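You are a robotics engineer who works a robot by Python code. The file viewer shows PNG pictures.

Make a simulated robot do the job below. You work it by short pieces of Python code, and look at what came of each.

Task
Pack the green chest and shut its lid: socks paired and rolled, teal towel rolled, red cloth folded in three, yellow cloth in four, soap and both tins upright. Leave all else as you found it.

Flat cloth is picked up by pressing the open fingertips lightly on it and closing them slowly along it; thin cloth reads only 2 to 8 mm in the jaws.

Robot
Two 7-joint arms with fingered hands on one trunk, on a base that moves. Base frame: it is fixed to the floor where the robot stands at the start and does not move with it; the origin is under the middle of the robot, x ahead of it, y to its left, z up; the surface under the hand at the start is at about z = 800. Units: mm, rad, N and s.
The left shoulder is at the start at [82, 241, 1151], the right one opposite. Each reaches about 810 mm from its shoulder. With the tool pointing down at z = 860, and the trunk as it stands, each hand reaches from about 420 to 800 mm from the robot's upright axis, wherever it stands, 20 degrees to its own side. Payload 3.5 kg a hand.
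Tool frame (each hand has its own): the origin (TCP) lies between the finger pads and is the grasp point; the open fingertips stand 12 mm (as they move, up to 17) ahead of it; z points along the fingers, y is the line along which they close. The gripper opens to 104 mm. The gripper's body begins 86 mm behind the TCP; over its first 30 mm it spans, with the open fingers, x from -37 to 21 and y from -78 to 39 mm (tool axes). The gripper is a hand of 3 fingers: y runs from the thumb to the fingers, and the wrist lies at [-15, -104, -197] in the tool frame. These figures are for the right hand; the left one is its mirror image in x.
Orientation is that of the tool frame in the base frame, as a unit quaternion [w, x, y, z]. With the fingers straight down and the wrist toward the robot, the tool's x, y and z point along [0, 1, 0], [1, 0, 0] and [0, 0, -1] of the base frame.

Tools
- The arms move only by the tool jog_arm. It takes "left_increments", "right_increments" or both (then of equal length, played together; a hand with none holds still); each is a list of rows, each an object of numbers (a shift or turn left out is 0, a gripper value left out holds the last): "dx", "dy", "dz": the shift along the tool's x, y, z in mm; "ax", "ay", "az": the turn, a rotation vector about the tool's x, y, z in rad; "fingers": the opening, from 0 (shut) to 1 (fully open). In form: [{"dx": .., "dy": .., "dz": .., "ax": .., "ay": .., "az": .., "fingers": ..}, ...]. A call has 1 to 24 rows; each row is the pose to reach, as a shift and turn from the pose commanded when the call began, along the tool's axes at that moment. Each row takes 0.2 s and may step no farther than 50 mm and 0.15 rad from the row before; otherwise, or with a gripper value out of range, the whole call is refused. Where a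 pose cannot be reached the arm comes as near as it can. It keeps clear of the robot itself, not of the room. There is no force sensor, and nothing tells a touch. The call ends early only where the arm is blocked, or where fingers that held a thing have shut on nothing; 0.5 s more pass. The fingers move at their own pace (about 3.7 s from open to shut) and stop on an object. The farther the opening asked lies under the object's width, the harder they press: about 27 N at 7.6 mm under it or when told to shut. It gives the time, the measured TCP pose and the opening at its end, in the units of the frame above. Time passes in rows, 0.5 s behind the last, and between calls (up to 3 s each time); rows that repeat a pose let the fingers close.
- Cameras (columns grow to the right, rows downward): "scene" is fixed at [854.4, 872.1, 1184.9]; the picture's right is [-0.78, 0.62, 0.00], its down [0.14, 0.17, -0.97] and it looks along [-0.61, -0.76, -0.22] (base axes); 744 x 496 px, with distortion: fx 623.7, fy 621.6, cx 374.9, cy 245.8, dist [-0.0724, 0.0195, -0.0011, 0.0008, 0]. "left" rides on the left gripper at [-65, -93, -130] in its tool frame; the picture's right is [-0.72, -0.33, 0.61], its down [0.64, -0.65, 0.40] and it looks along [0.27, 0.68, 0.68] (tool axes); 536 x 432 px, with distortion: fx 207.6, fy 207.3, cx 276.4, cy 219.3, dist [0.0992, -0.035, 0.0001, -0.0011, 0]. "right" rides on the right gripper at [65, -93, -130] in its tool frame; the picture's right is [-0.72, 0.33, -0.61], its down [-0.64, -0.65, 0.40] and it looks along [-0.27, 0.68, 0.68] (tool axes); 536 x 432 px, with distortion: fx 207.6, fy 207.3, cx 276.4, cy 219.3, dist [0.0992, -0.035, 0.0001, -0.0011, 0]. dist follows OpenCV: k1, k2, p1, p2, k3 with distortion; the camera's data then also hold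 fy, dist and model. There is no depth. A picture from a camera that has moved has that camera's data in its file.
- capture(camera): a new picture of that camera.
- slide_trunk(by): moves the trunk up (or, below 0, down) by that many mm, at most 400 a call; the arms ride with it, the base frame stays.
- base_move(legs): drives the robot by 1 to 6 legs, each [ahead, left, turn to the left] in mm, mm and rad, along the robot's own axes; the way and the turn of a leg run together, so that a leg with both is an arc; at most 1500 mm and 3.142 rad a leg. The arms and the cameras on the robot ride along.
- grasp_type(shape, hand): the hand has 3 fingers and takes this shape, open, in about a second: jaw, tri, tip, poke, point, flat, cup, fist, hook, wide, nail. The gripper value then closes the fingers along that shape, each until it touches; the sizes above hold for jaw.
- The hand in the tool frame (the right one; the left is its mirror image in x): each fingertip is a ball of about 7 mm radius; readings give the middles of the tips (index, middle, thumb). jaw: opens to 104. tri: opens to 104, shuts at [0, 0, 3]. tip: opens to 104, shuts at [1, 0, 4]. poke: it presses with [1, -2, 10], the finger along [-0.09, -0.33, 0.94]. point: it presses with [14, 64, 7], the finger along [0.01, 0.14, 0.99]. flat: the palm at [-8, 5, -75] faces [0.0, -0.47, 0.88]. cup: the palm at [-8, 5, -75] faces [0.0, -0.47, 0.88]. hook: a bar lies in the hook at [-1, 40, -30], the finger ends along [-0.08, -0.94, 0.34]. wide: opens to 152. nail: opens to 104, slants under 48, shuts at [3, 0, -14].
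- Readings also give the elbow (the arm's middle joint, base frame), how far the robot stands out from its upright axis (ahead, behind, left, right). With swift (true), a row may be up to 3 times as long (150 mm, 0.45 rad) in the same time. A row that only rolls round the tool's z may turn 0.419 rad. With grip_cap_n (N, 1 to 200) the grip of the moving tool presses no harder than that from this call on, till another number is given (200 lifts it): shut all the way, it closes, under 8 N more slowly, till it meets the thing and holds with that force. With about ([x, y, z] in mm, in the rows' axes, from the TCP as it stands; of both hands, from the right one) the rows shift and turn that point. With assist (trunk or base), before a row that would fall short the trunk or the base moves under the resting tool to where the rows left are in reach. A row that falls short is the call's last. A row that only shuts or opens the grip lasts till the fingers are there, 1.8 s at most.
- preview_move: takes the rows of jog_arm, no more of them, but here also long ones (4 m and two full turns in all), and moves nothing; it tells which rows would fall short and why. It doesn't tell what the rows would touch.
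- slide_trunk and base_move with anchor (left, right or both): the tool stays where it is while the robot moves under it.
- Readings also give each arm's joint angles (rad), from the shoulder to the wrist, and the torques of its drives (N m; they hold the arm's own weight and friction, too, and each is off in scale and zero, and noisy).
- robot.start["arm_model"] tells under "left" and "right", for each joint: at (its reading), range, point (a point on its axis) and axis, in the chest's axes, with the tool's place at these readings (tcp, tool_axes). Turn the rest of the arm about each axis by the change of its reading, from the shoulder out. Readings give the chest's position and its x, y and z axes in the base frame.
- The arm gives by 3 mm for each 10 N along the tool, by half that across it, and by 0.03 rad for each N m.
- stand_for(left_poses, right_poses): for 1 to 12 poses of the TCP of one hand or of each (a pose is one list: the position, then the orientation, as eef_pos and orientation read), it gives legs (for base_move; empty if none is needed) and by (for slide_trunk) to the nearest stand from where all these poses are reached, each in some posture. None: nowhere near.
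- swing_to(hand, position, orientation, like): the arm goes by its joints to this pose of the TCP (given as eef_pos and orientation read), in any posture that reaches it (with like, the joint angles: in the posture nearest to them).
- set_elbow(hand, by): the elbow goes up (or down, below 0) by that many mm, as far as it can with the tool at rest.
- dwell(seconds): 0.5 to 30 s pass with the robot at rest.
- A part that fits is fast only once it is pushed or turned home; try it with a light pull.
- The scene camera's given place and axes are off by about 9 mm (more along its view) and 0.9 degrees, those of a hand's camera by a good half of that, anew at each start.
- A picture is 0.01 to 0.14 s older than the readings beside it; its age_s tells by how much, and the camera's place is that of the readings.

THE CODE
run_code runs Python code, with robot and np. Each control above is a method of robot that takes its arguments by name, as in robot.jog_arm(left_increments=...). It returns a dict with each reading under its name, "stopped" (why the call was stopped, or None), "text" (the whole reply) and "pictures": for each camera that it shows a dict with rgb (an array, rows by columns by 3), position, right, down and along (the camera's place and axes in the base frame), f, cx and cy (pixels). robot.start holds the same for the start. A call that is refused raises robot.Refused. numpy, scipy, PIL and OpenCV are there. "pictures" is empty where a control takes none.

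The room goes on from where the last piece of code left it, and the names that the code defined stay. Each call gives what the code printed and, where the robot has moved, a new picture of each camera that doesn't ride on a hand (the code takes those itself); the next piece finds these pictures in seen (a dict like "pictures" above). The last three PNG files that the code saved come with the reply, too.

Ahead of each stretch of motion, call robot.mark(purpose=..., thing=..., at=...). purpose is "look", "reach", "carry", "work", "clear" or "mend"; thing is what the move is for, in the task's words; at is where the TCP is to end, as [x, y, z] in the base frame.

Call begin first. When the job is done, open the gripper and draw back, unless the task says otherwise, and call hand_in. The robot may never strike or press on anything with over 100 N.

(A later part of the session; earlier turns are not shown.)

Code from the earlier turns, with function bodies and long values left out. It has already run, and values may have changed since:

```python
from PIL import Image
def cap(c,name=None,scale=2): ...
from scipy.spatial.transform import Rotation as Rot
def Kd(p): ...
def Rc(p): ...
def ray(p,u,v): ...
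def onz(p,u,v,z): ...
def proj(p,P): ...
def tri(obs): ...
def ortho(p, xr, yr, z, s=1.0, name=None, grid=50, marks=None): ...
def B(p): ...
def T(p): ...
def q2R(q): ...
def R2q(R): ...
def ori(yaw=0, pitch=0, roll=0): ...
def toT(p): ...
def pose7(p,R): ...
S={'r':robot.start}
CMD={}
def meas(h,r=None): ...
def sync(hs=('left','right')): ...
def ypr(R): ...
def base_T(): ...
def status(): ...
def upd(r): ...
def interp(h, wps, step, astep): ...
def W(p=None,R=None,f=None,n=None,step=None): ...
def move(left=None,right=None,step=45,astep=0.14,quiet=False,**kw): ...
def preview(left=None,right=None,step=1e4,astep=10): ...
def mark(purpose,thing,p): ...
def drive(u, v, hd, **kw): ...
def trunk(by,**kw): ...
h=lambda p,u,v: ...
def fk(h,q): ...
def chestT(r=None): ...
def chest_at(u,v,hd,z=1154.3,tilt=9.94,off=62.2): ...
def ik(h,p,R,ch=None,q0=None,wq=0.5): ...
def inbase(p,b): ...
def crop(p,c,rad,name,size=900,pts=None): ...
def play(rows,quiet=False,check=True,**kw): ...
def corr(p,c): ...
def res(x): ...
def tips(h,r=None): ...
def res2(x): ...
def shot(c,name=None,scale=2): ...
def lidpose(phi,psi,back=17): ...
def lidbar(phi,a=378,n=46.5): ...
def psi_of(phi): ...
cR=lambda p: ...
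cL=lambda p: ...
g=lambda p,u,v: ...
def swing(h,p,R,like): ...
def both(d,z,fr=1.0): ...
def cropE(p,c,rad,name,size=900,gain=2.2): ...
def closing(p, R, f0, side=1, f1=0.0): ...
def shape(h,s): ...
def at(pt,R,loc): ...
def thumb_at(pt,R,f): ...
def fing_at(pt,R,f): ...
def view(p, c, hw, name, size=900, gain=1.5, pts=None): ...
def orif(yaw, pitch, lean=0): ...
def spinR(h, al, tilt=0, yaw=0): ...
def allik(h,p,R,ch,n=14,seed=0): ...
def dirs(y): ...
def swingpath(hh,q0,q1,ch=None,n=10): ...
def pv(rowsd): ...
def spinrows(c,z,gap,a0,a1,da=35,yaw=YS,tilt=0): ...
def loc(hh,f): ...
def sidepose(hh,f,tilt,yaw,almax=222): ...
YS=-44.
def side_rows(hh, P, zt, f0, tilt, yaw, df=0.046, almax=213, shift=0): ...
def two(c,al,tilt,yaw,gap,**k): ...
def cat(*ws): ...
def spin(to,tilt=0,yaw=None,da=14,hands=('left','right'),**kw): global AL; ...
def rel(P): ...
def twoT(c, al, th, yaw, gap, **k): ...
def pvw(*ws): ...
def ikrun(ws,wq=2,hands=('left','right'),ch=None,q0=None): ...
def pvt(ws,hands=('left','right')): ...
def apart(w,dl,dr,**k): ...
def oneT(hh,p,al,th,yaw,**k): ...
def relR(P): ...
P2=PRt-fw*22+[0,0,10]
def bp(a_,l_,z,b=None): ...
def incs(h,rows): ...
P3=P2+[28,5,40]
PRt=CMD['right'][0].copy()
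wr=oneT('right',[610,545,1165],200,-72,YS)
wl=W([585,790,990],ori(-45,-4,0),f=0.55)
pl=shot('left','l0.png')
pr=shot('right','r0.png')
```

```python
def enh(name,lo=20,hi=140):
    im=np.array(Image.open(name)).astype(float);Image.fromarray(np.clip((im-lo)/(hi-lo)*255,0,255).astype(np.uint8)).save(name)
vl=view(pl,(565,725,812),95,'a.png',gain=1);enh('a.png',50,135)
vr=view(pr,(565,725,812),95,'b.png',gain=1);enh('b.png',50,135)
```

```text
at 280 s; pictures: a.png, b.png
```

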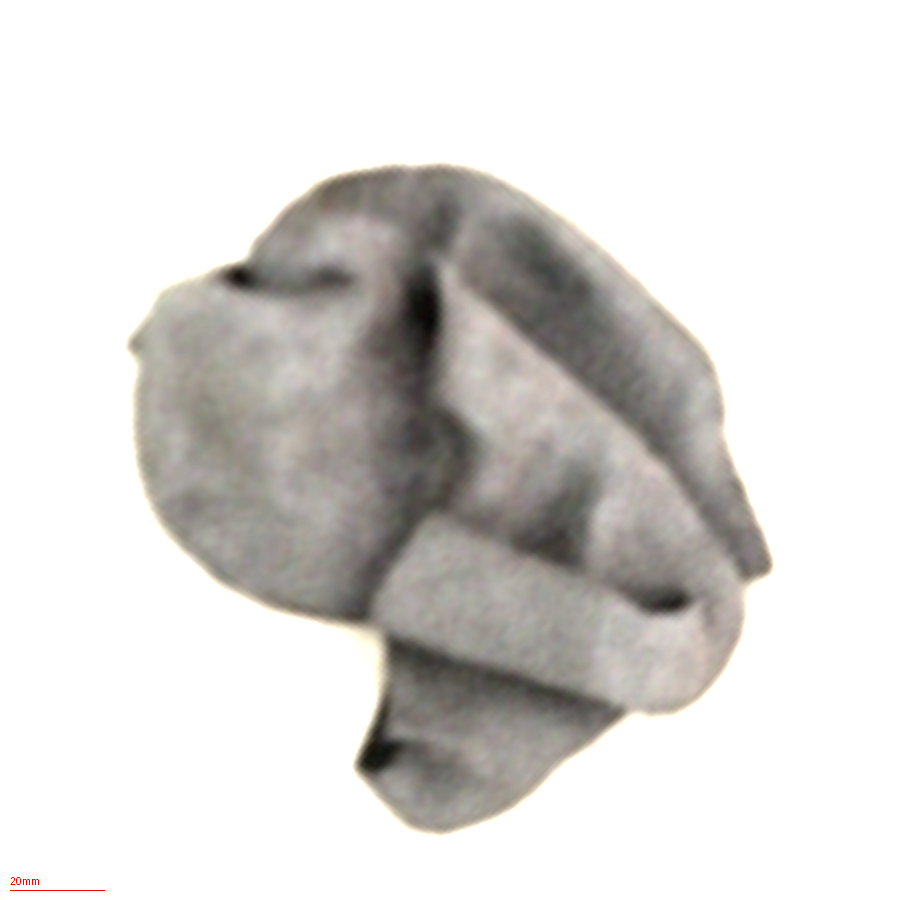

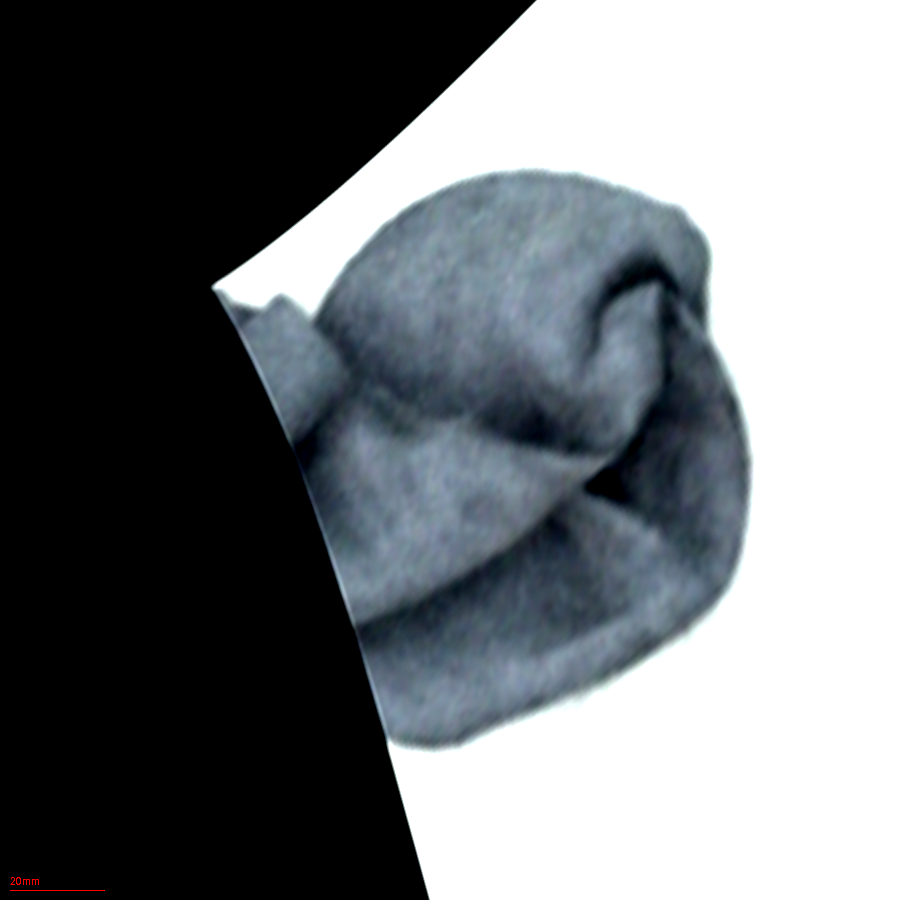

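```python
for nm,a_,b_ in (('c1',(372,612),(282,297)),('c2',(440,515),(350,375)),('peak',(440,262),(605,458)),('tipA',(130,345),(680,210))):
    X,e=tri([vl(*a_),vr(*b_)]);print(nm,X.round(1),e)
ps=shot('scene')
X,e=tri([(pl,659/2,273/2),(pr,350/2,712/2)]);print('toe A',X.round(),e)
print(np.round(proj(ps,CMD['right'][0])))
for x,y in ((627,275),(655,495),(715,150),(743,300)):
    o=np.array(ps['position']);rr=ray(ps,x,y);print([(o+rr*t_).round().tolist() for t_ in (450,500,550)])
```

```text
c1 [544.4 763.6 832.7] [array([ 1.2, -0.1]), array([-0.1, -1.1])]
c2 [550.1 741.9 834.8] [array([ 0.1, -0. ]), array([ 0. , -0.2])]
peak [589.7 705.4 837.8] [array([-0.8,  0.2]), array([0.1, 0.8])]
tipA [632.3 757.3 808.3] [array([ 0.2, -0. ]), array([-0. , -0.2])]
toe A [609. 592. 892.] [array([ 8.3, -4.2]), array([-2. , -8.5])]
[771. 146.]
[[666.0, 468.0, 1078.0], [618.0, 461.0, 1066.0], [570.0, 454.0, 1054.0]]
[[716.0, 506.0, 951.0], [673.0, 503.0, 925.0], [631.0, 500.0, 898.0]]
[[649.0, 513.0, 1163.0], [599.0, 510.0, 1160.0], [549.0, 508.0, 1158.0]]
[[663.0, 539.0, 1071.0], [615.0, 540.0, 1058.0], [566.0, 540.0, 1045.0]]
at 283 s; pictures: none, as the robot has not moved
```

```python
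PB=np.array([537.,746,829]);RB=ori(-58,0,0)
mark('mend','socks',PB)
move(left=[W(PB+[0,0,45],RB,f=0.38,n=4),W(PB,n=3),W(f=0,n=8)],grip_cap_n=20)
move(left=[W(PB+[0,0,60],n=3),W([600,790,1020],ori(-50,0,0),n=4)])
pl=shot('left','l0.png'); pr=shot('right','r0.png')
```

```text
t 288.3 stopped None base [ 113.  1018.5  -36.5] chest [ 160.  981. 1157.] trunk [-251.0, 503.0]
  left [537.1 746.3 828.8] [-58.2   0.    0.1] w 0.0 err [ 0.1  0.3 -0.2] elb [ 607. 1091. 1093.] q [ 1.54  0.48 -1.77  1.89  0.67 -1.11  1.3 ]
  right [ 609.6  544.9 1164.9] [-24.6   6.1  16.8] w 2.3 err [-0.4 -0.1 -0.1] elb [ 191.  573. 1312.] q [ 2.36  0.31 -2.14  1.04  2.21 -0.8   0.46]
t 290.2 stopped None base [ 113.  1018.5  -36.5] chest [ 160.  981. 1156.] trunk [-251.0, 503.0]
  left [ 599.9  789.7 1020.2] [-50.1  -0.3   0.2] w 0.0 err [-0.1 -0.3  0.2] elb [ 619. 1147. 1194.] q [ 1.9   0.68 -1.54  1.97  1.17 -1.34  1.12]
  right [ 609.5  544.5 1164.7] [-24.6   6.1  16.8] w 2.3 err [-0.5 -0.5 -0.3] elb [ 191.  573. 1311.] q [ 2.36  0.31 -2.14  1.04  2.21 -0.8   0.46]
at 291 s; pictures: scene, l0.png, r0.png
```

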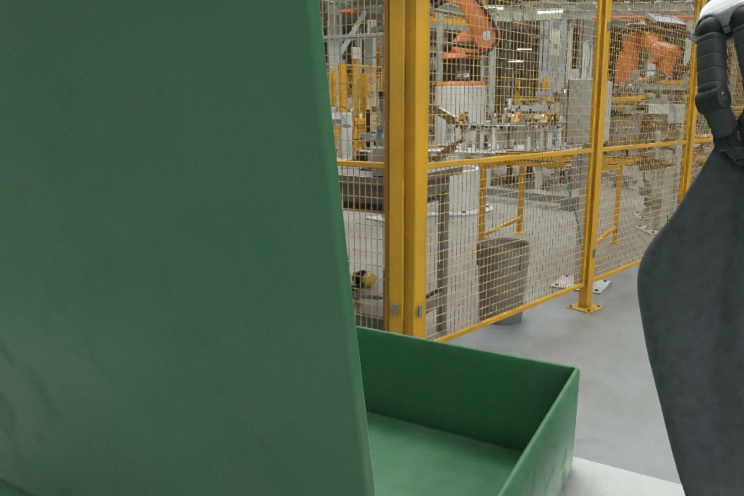

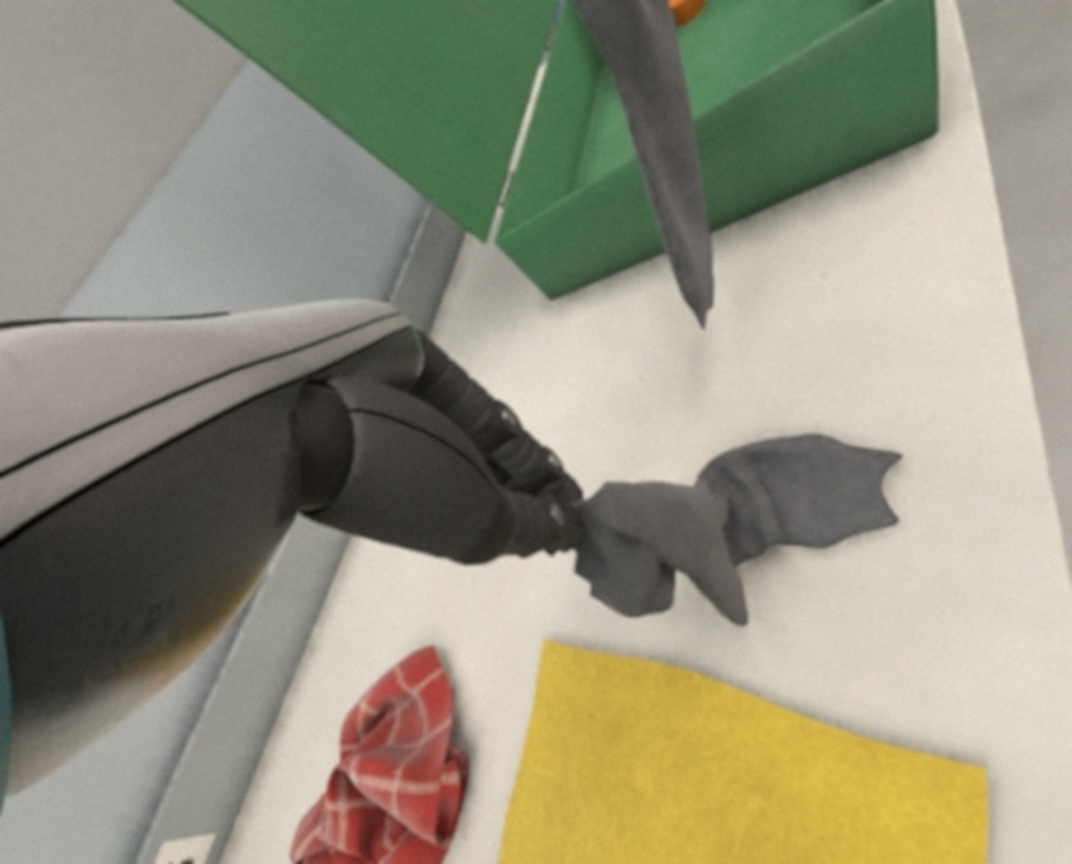

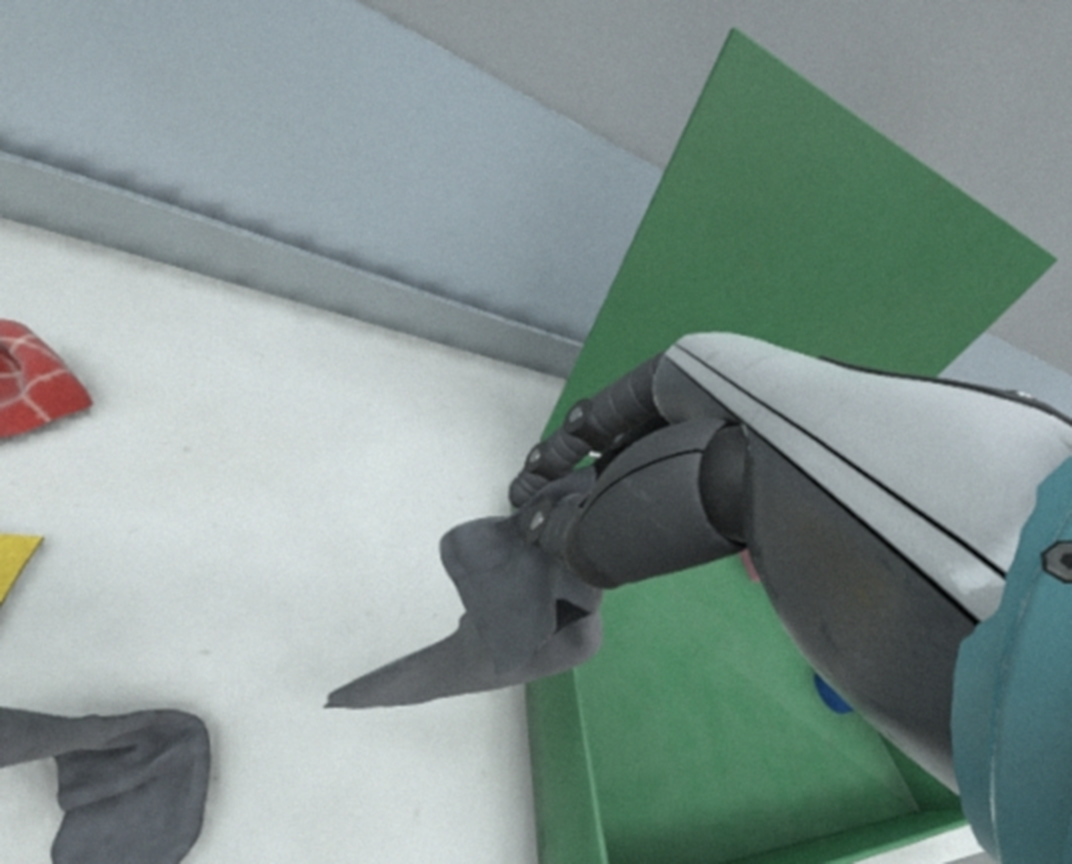

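```python
wl=W(bp(430,290,1205),ori(-60,12,0))
print(wl['p'],pvt([{'left':wl}],('left',)))
mark('mend','socks',wl['p'])
move(left=[wl|{'n':6}])
drive(205,905,-36.5)
pl=shot('left','l0.png'); pr=shot('right','r0.png')
```

```text
[ 631.14294956  995.6085794  1205.        ] every row is in reach
t 293.3 stopped None base [ 113.  1018.5  -36.5] chest [ 160.  981. 1158.] trunk [-251.0, 503.0]
  left [ 630.6  995.5 1205. ] [-60.1  12.1   0.2] w 0.0 err [-0.6 -0.2 -0. ] elb [ 555. 1347. 1203.] q [ 2.17  1.35 -1.18  2.1   1.73 -1.42  0.45]
  right [ 609.7  544.6 1164.6] [-24.6   6.1  16.8] w 2.3 err [-0.3 -0.4 -0.4] elb [ 191.  573. 1312.] q [ 2.36  0.31 -2.14  1.04  2.21 -0.79  0.46]
t 295.0 stopped None base [203.4 901.3 -36.5] chest [ 251.  868. 1158.] trunk [-252.0, 502.0]
  left [ 722.2  883.  1204.6] [-59.9  11.9   0.2] w 0.0 err [0. 0. 0.] elb [ 645. 1233. 1204.] q [ 2.17  1.34 -1.18  2.1   1.73 -1.43  0.45]
  right [ 702.   432.9 1164.3] [-24.5   6.1  16.8] w 2.3 err [0. 0. 0.] elb [ 284.  460. 1312.] q [ 2.36  0.31 -2.14  1.04  2.21 -0.79  0.46]
at 296 s; pictures: scene, l0.png, r0.png
```

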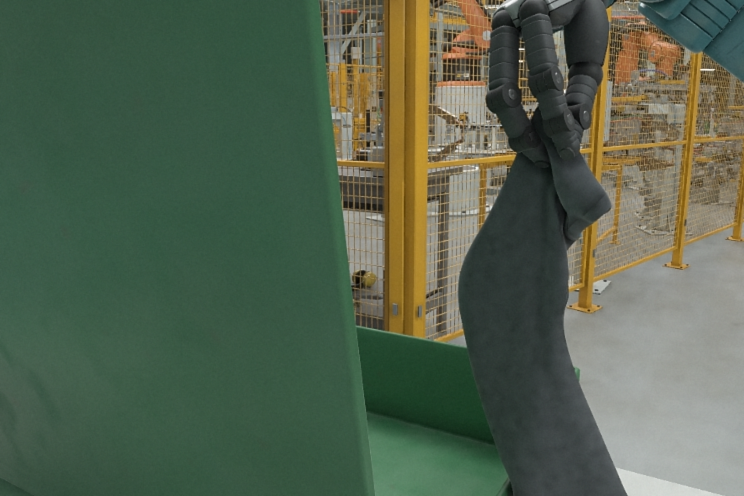

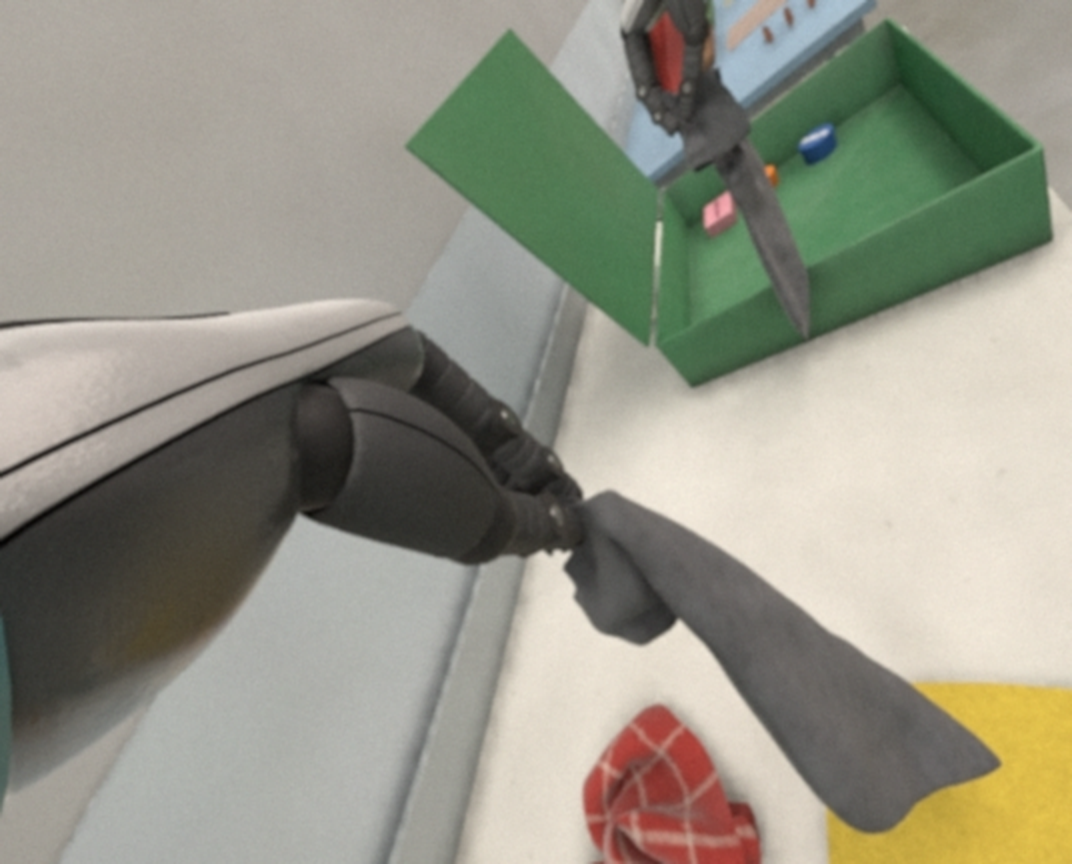

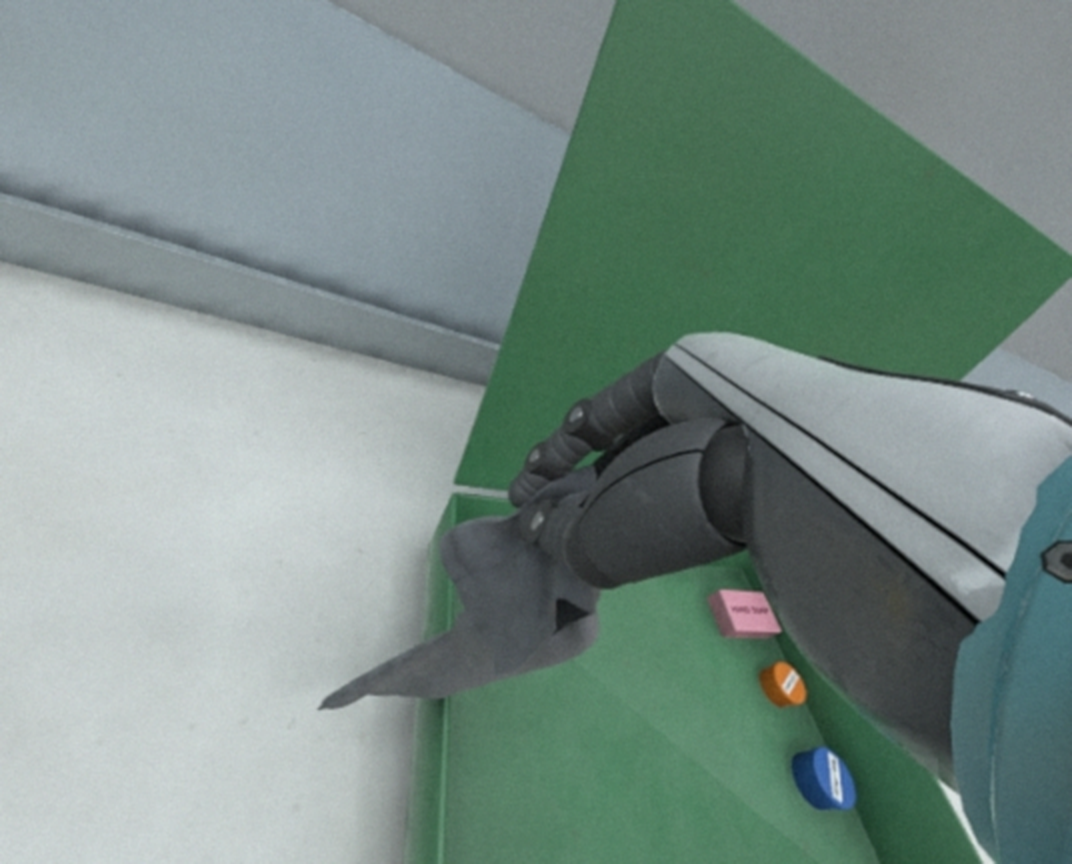

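```python
ps=shot('scene','s.png',1)
print(np.round(pr['position']),np.round(pl['position']))
X,e=tri([(pl,807/2,337/2),(pr,320/2,708/2)]);print('toe A',X.round(),e)
X,e=tri([(ps,461,270),(pr,597/2,640/2)]);print('heel A',X.round(),e)
X,e=tri([(ps,611,207),(pr,445/2,535/2),(pl,690/2,165/2)]);print('flap',X.round(),e)
o=np.array(pl['position'])
for x,y in ((1000,763),(870,832)):
    rr=ray(pl,x/2,y/2);print([(o+rr*t_).round().tolist() for t_ in (300,400,500)])
```

```text
[ 611.  499. 1303.] [ 608.  955. 1305.]
toe A [691. 496. 887.] [array([-1.7,  0.4]), array([-0.8,  2.9])]
heel A [ 686.  356. 1071.] [array([0.6, 0.5]), array([ 0.5, -0.2])]
flap [ 711.  463. 1131.] [array([ 1.1, -0.9]), array([ 1.3, -1.3]), array([0.7, 0.3])]
[[630.0, 923.0, 1007.0], [638.0, 912.0, 908.0], [645.0, 901.0, 809.0]]
[[682.0, 957.0, 1014.0], [706.0, 957.0, 917.0], [731.0, 958.0, 820.0]]
at 299 s; pictures: s.png
```

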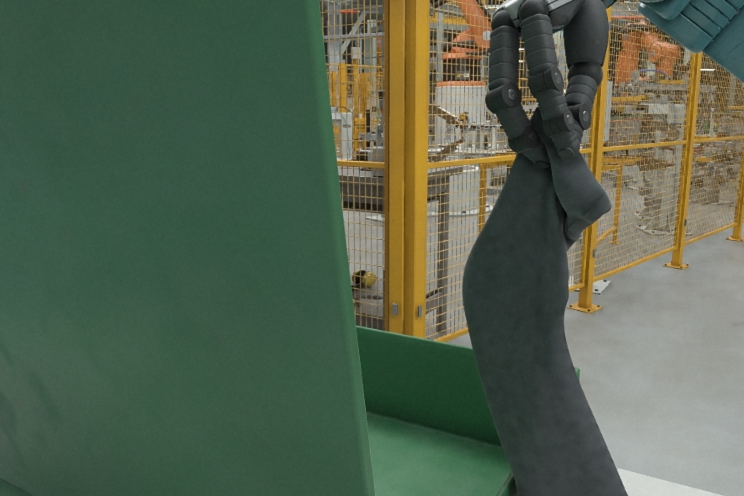

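```python
R0_=ori(-37,18,14);R1_=ori(-37,4,17)
ws=[W([800,560,1140],R0_,n=5),W([880,610,1092],R0_,n=4),W([850,618,1058],n=2),W([745,646,975],ori(-37,12,15),n=5),W([640,675,890],R1_,n=5),W([605,685,880],n=2)]
print(pvt([{'right':W(w['p'],w.get('R',R0_))} for w in ws],('right',)))
mark('mend','socks',ws[-1]['p'])
move(right=ws)
pl=shot('left','l0.png'); pr=shot('right','r0.png')
```

```text
right hand would fall short: row 2 (row 2: joint 2 at its end (1 is at the shoulder); short by 25.0 mm and 0.0
PREVIEW (N=23,k=1): right hand would fall short: row 9, 10 (row 9: joint 2 at its end (1 is at the shoulder); short by 26.0 mm and 0.0 rad; another posture of the arm reaches the last pose; with assist the robot looks for a place from which the rows are in reach)
right fingertips at the last pose, as now bent (base frame): [[349.0, 857.0, 880.0], [343.0, 837.0, 875.0], [337.0, 850.0, 880.0]]
Traceback (most recent call last):
  File "code126", line 5, in <module>
    move(right=ws)
    ~~~~^^^^^^^^^^
  File "code4", line 69, in move
    return play(rows,quiet,**kw)
  File "code17", line 12, in play
    print('PREVIEW (N=%d,k=%d):'%(N,k),t);raise RuntimeError('would fall short')
                                          ^^^^^^^^^^^^^^^^^^^^^^^^^^^^^^^^^^^^^^
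RuntimeError: would fall short
at 301 s; pictures: scene
```

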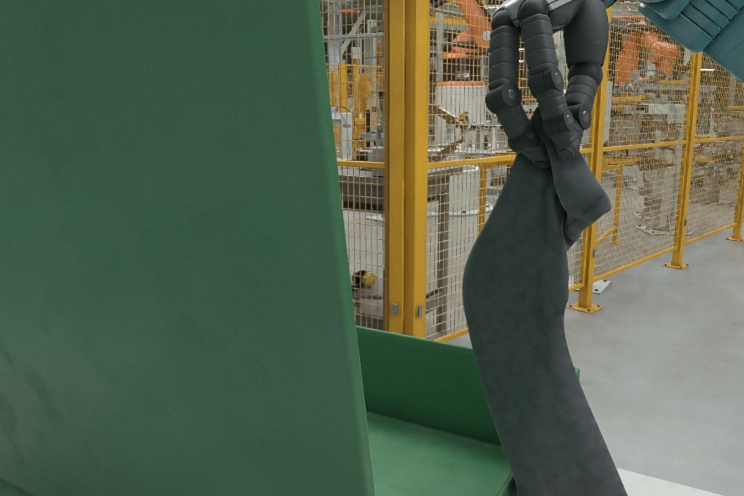

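```python
R0_=ori(-37,22,24);R1_=ori(-37,4,20)
ws=[W([800,520,1140],R0_,n=4),W([872,590,1092],R0_,n=4),W([845,600,1058],n=2),W([742,636,975],ori(-37,13,22),n=5),W([638,670,890],R1_,n=5),W([603,682,880],n=2)]
mark('mend','socks',ws[-1]['p'])
move(right=ws)
pl=shot('left','l0.png'); pr=shot('right','r0.png')
```

```text
t 306.3 stopped None base [203.8 900.8 -36.5] chest [ 251.  868. 1158.] trunk [-252.0, 502.0]
  left [ 722.   882.9 1205.2] [-59.9  11.9   0.2] w 0.0 err [-0.2 -0.   0.6] elb [ 646. 1233. 1204.] q [ 2.17  1.34 -1.18  2.1   1.73 -1.43  0.45]
  right [603.3 682.  880.7] [-37.    4.3  20.1] w 2.3 err [ 0.3 -0.   0.7] elb [ 333.  447. 1118.] q [ 1.65  0.26 -1.84  2.04  0.54 -1.32  2.14]
at 307 s; pictures: scene, l0.png, r0.png
```

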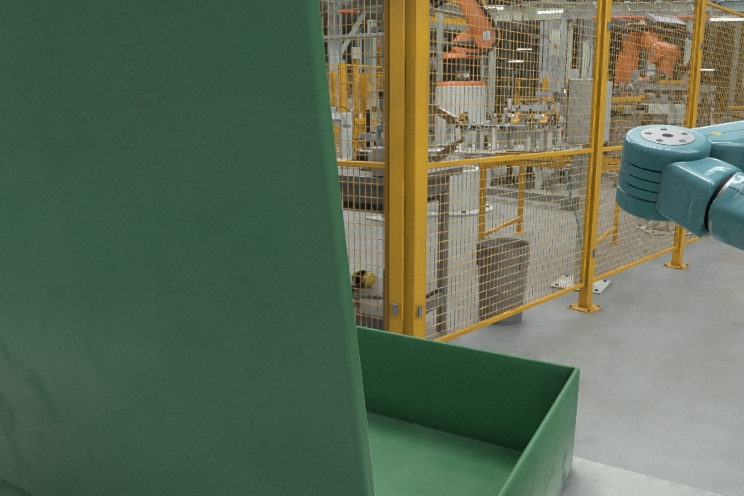

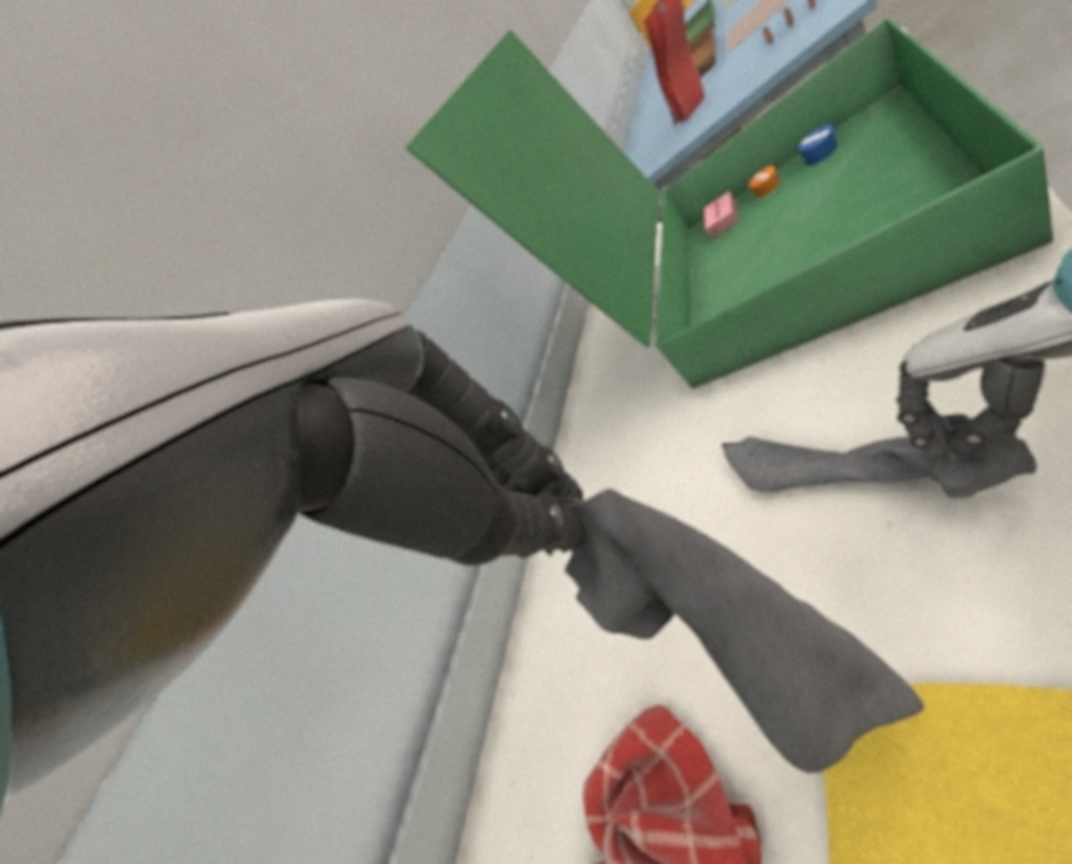

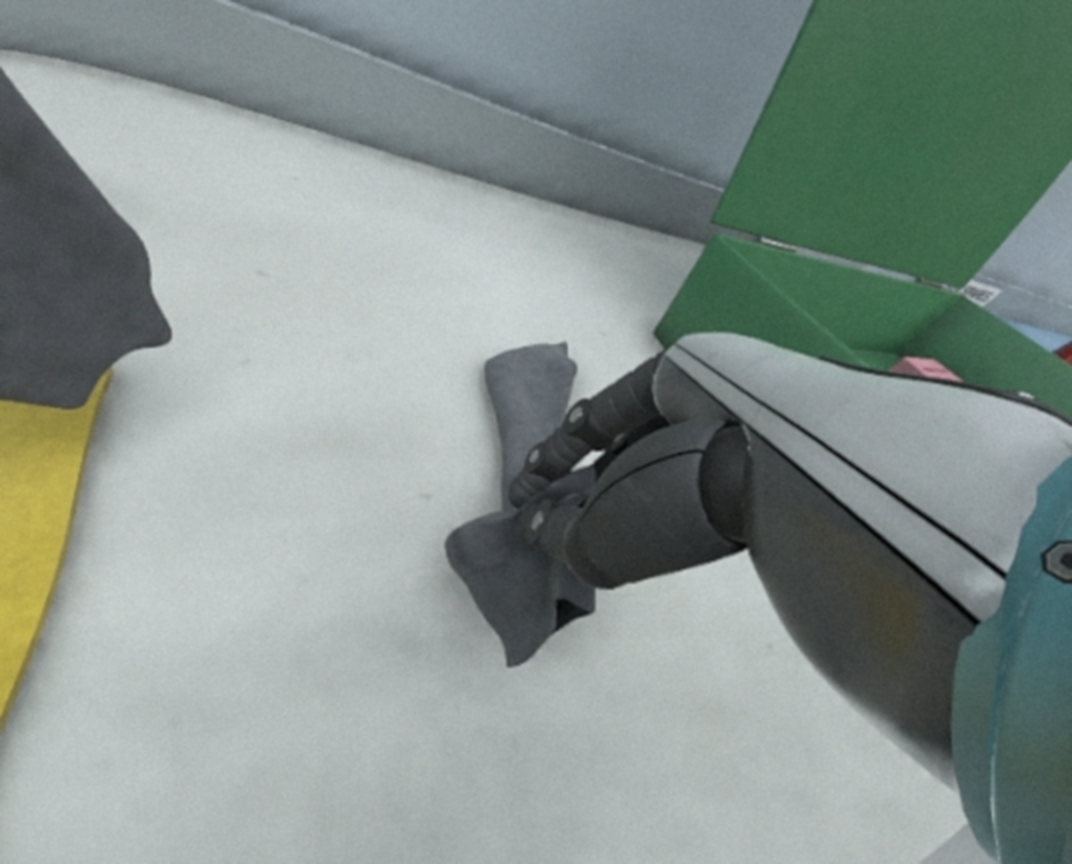

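```python
ortho(pl,(500,950),(450,800),806,2,'a.png')
mark('clear','socks',[540,660,960])
move(right=[W([585,688,872],f=0.3,n=3),W([565,695,872],f=0.5,n=4),W([560,670,970],ori(-37,4,10),n=3)])
pl=shot('left','l0.png'); pr=shot('right','r0.png')
ortho(pr,(450,950),(400,900),804,2,'b.png')
```

```text
t 309.2 stopped None base [203.7 900.9 -36.5] chest [ 251.  868. 1158.] trunk [-252.0, 502.0]
  left [ 722.1  883.  1204.6] [-59.9  11.9   0.2] w 0.0 err [-0.1  0.   0. ] elb [ 646. 1233. 1203.] q [ 2.17  1.34 -1.18  2.1   1.73 -1.43  0.45]
  right [559.5 670.3 970.8] [-37.    3.7  10.1] w 51.5 err [-0.5  0.3  0.8] elb [ 331.  444. 1189.] q [ 1.87  0.27 -1.67  2.2   0.91 -1.57  2.03]
at 309 s; pictures: scene, l0.png, r0.png, b.png
```

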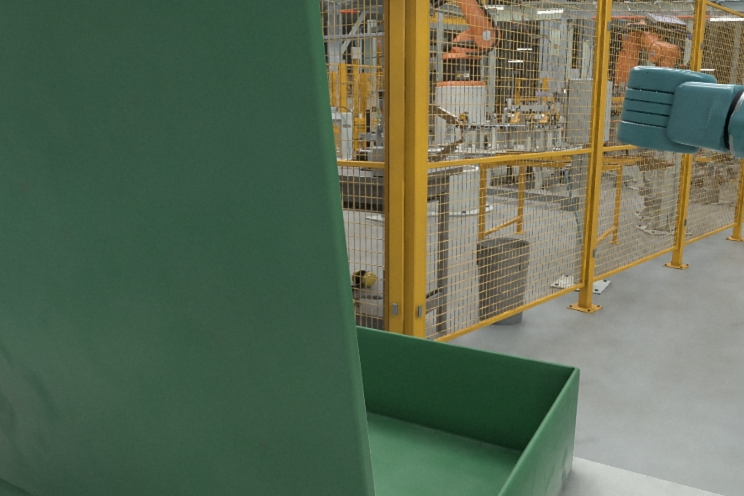

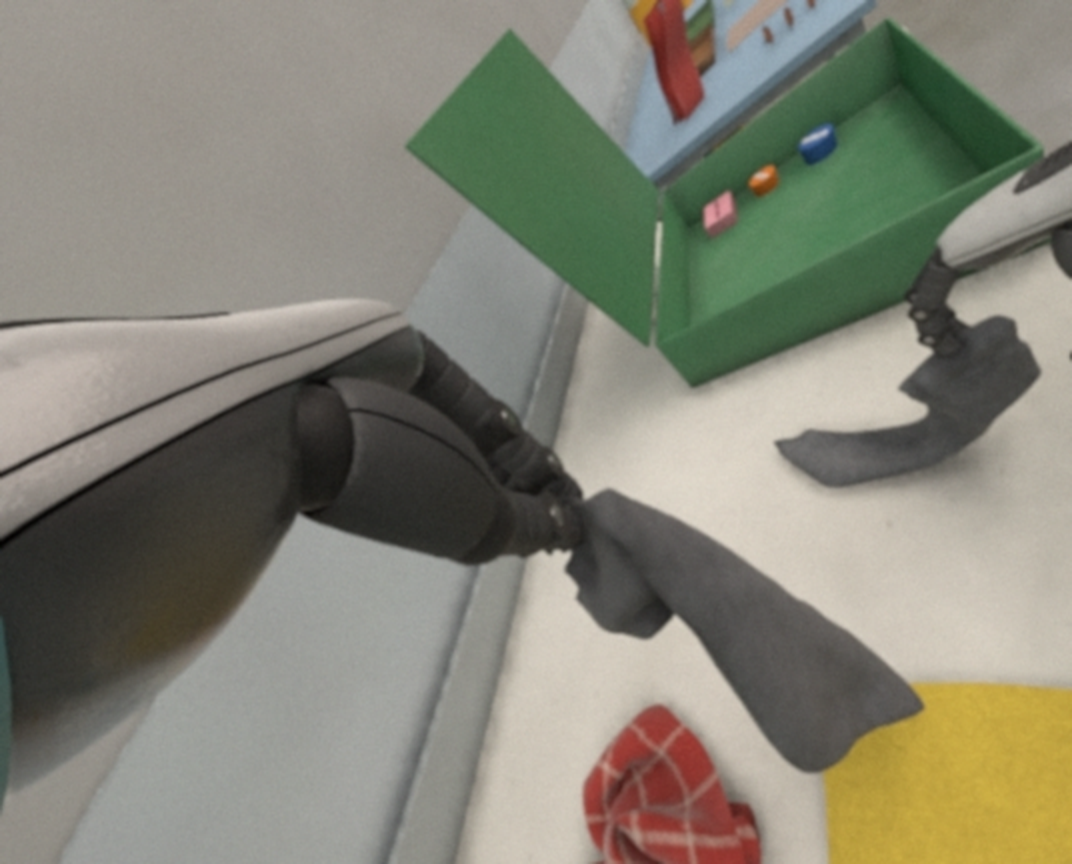

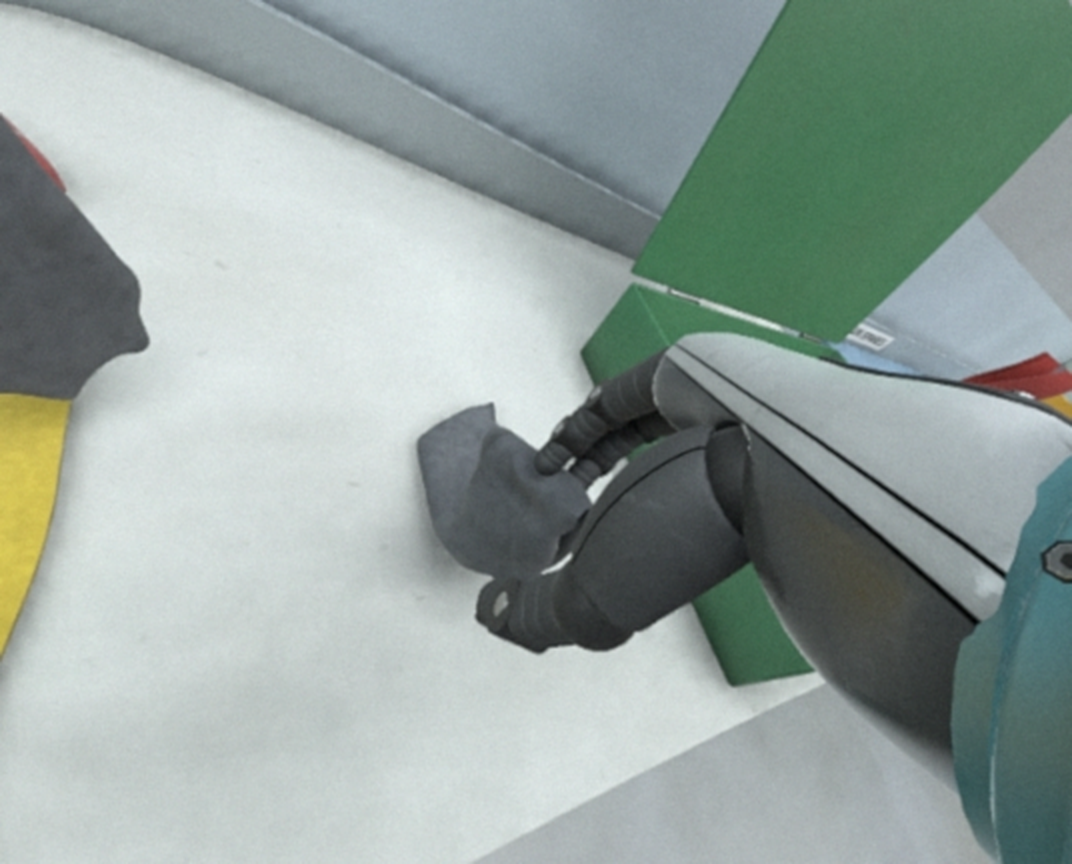

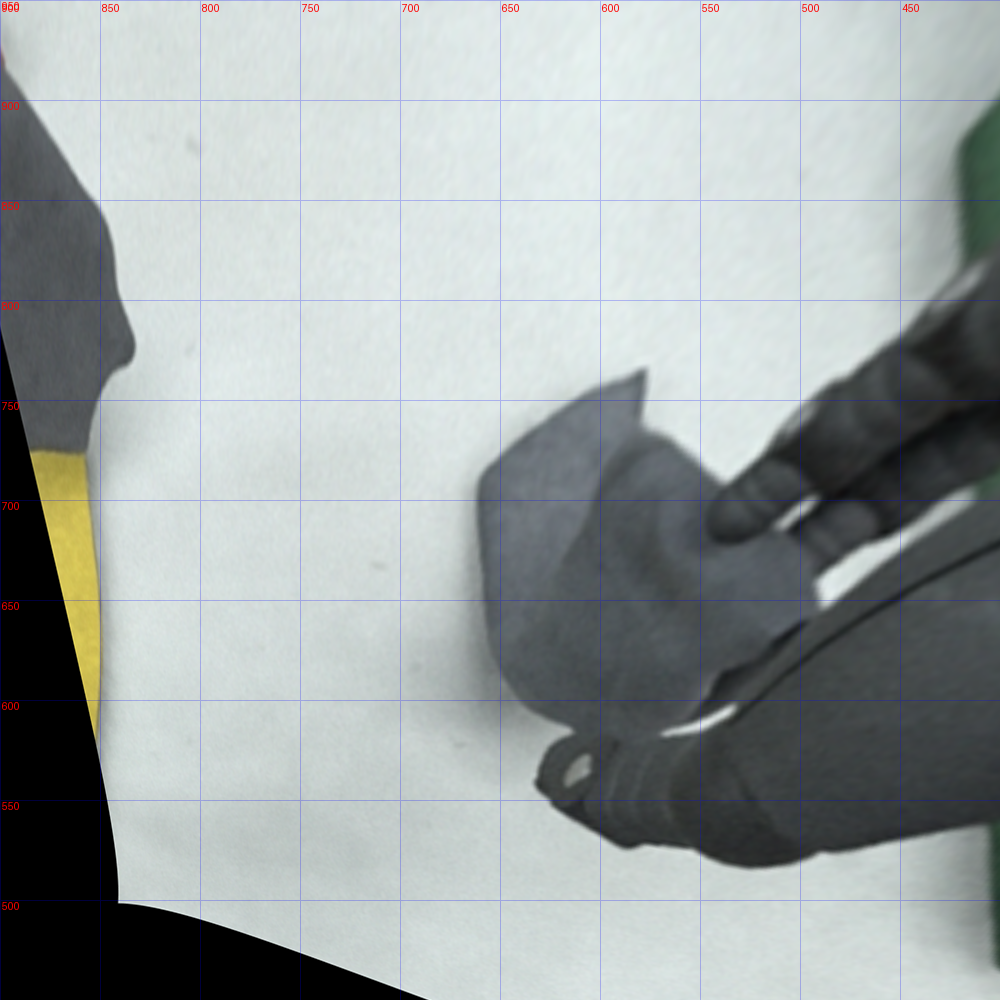

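```python
tp=tips('right');print(tp.round())
vl=view(pl,tp[1]+[0,0,-20],90,'a.png',gain=1,pts=tp);enh('a.png',20,150)
vr=view(pr,tp[1]+[0,0,-10],70,'b.png',gain=1,pts=tp);enh('b.png',20,150)
print(S['r']['text'])
```

```text
[[590. 656. 970.]
 [580. 643. 966.]
 [532. 692. 966.]]
clock: 309.2
left_eef_pos: [380.3, 1075.4, 1204.6]
left_orientation: [0.093, 0.902, 0.42, 0.045]
left_grip_width: 0.0
left_shape: jaw
left_fingertips: [[-5.8, 3.7, 4.2], [10.1, 2.7, 3.6], [1.0, -7.8, 3.8]]
left_joint angles: [2.171, 1.344, -1.182, 2.101, 1.731, -1.426, 0.452]
left_joint torques: [6.22, -3.69, 4.91, -1.45, -0.12, 0.62, 0.03]
left_elbow: [190.0, 1379.0, 1203.0]
right_eef_pos: [299.4, 820.2, 970.8]
right_orientation: [-0.026, 0.8, 0.593, 0.09]
right_grip_width: 51.5
right_shape: jaw
right_fingertips: [[6.3, 33.0, 4.3], [-10.8, 32.3, 4.6], [0.2, -34.7, 2.2]]
right_joint angles: [1.866, 0.271, -1.674, 2.201, 0.906, -1.574, 2.03]
right_joint torques: [12.08, 0.36, 5.76, -1.24, -0.68, 0.2, 0.05]
right_elbow: [161.0, 530.0, 1189.0]
right joints allow a turn about the tool's z of: [1.222, -1.222]
trunk travel left (down, up): [-252.0, 502.0]
robot x, y, heading: [-113.5, 916.6, -0.292]
stands out: [490.0, 240.0, 600.0, 360.0]
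chest position: [-58.0, 901.7, 1157.7]
chest axes: [[0.9442, -0.2826, -0.1694], [0.2867, 0.958, 0.0], [0.1623, -0.0486, 0.9855]]
at 309 s; pictures: a.png, b.png
```

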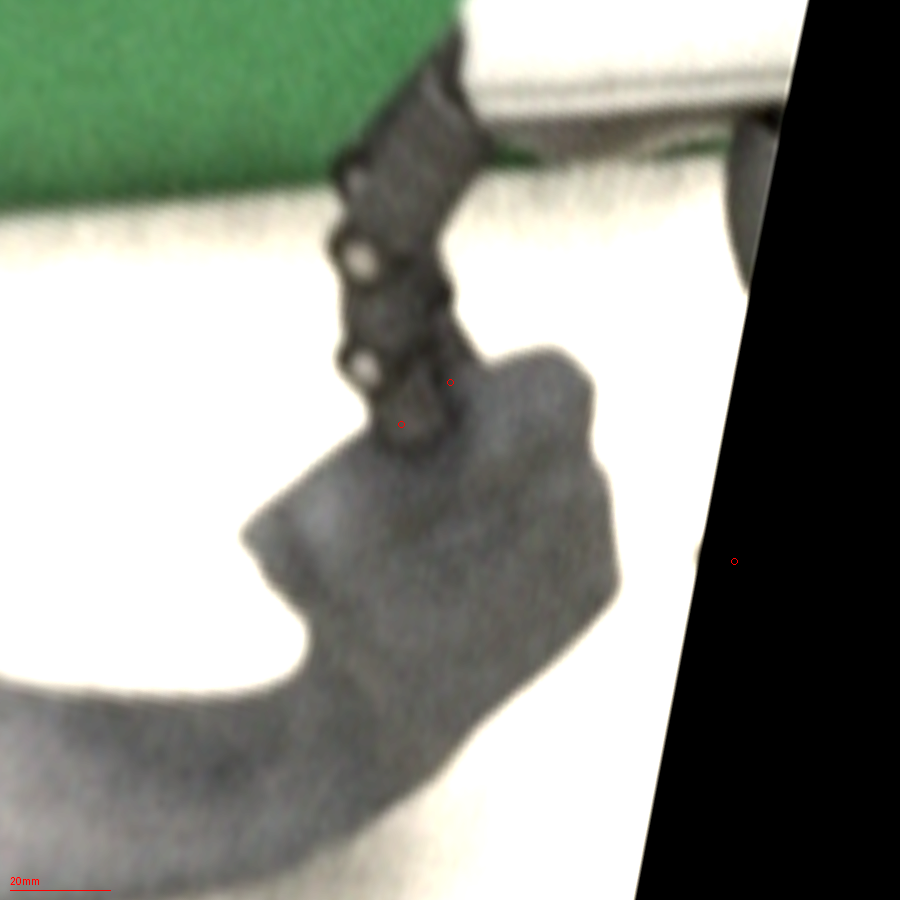

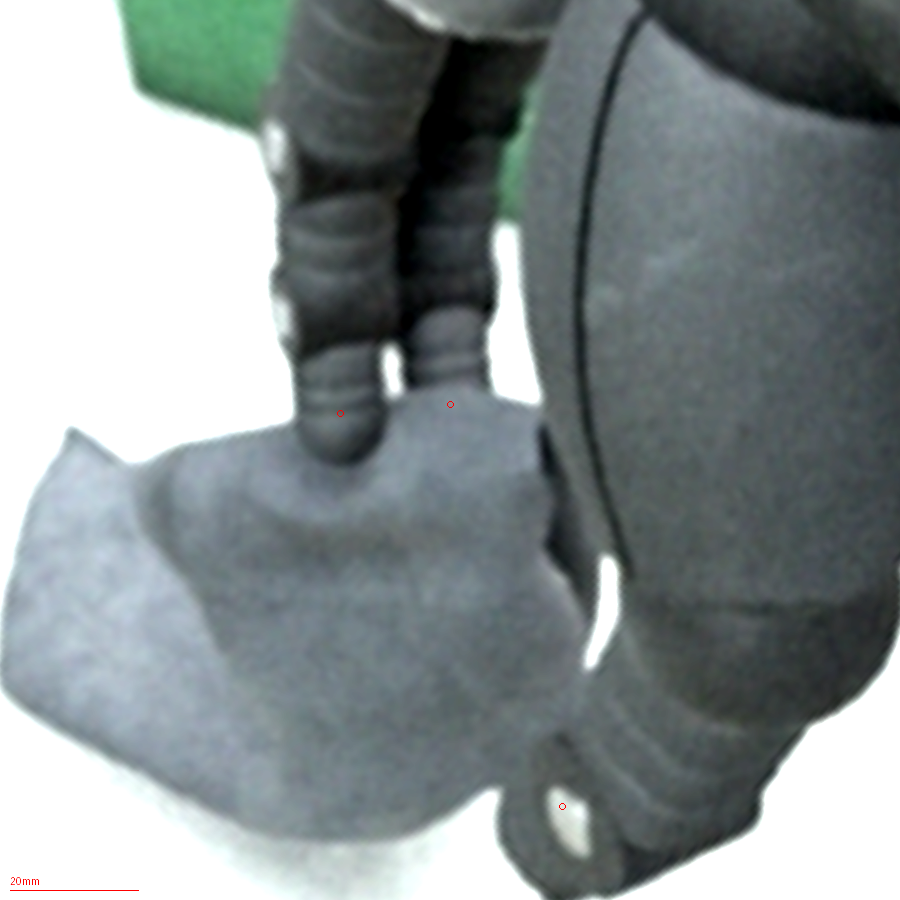

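```python
R1_=ori(-40,0,8)
ws=[W([540,705,900],R1_,f=0.3,n=3),W([522,738,838],n=4)]
mark('mend','socks',ws[-1]['p'])
move(right=ws)
pl=shot('left','l0.png'); pr=shot('right','r0.png')
ortho(pr,(430,830),(500,900),810,2.3,'b.png',marks=tips('right'))
```

```text
t 311.3 stopped None base [203.8 900.8 -36.5] chest [ 251.  868. 1158.] trunk [-252.0, 502.0]
  left [ 722.1  883.1 1205. ] [-59.9  11.9   0.2] w 0.0 err [-0.1  0.1  0.4] elb [ 646. 1233. 1204.] q [ 2.17  1.34 -1.18  2.1   1.73 -1.43  0.45]
  right [521.5 738.1 838. ] [-39.8  -0.1   8.1] w 32.0 err [-0.5  0.1 -0. ] elb [ 376.  504. 1103.] q [ 1.6   0.01 -1.93  2.12  0.68 -1.66  2.31]
Traceback (most recent call last):
  File "code130", line 6, in <module>
    ortho(pr,(430,830),(500,900),810,2.3,'b.png',marks=tips('right'))
    ~~~~~^^^^^^^^^^^^^^^^^^^^^^^^^^^^^^^^^^^^^^^^^^^^^^^^^^^^^^^^^^^^
  File "code2", line 42, in ortho
    for m in (marks or []):
              ^^^^^^^^^^^
ValueError: The truth value of an array with more than one element is ambiguous. Use a.any() or a.all()
at 311 s; pictures: scene, l0.png, r0.png
```

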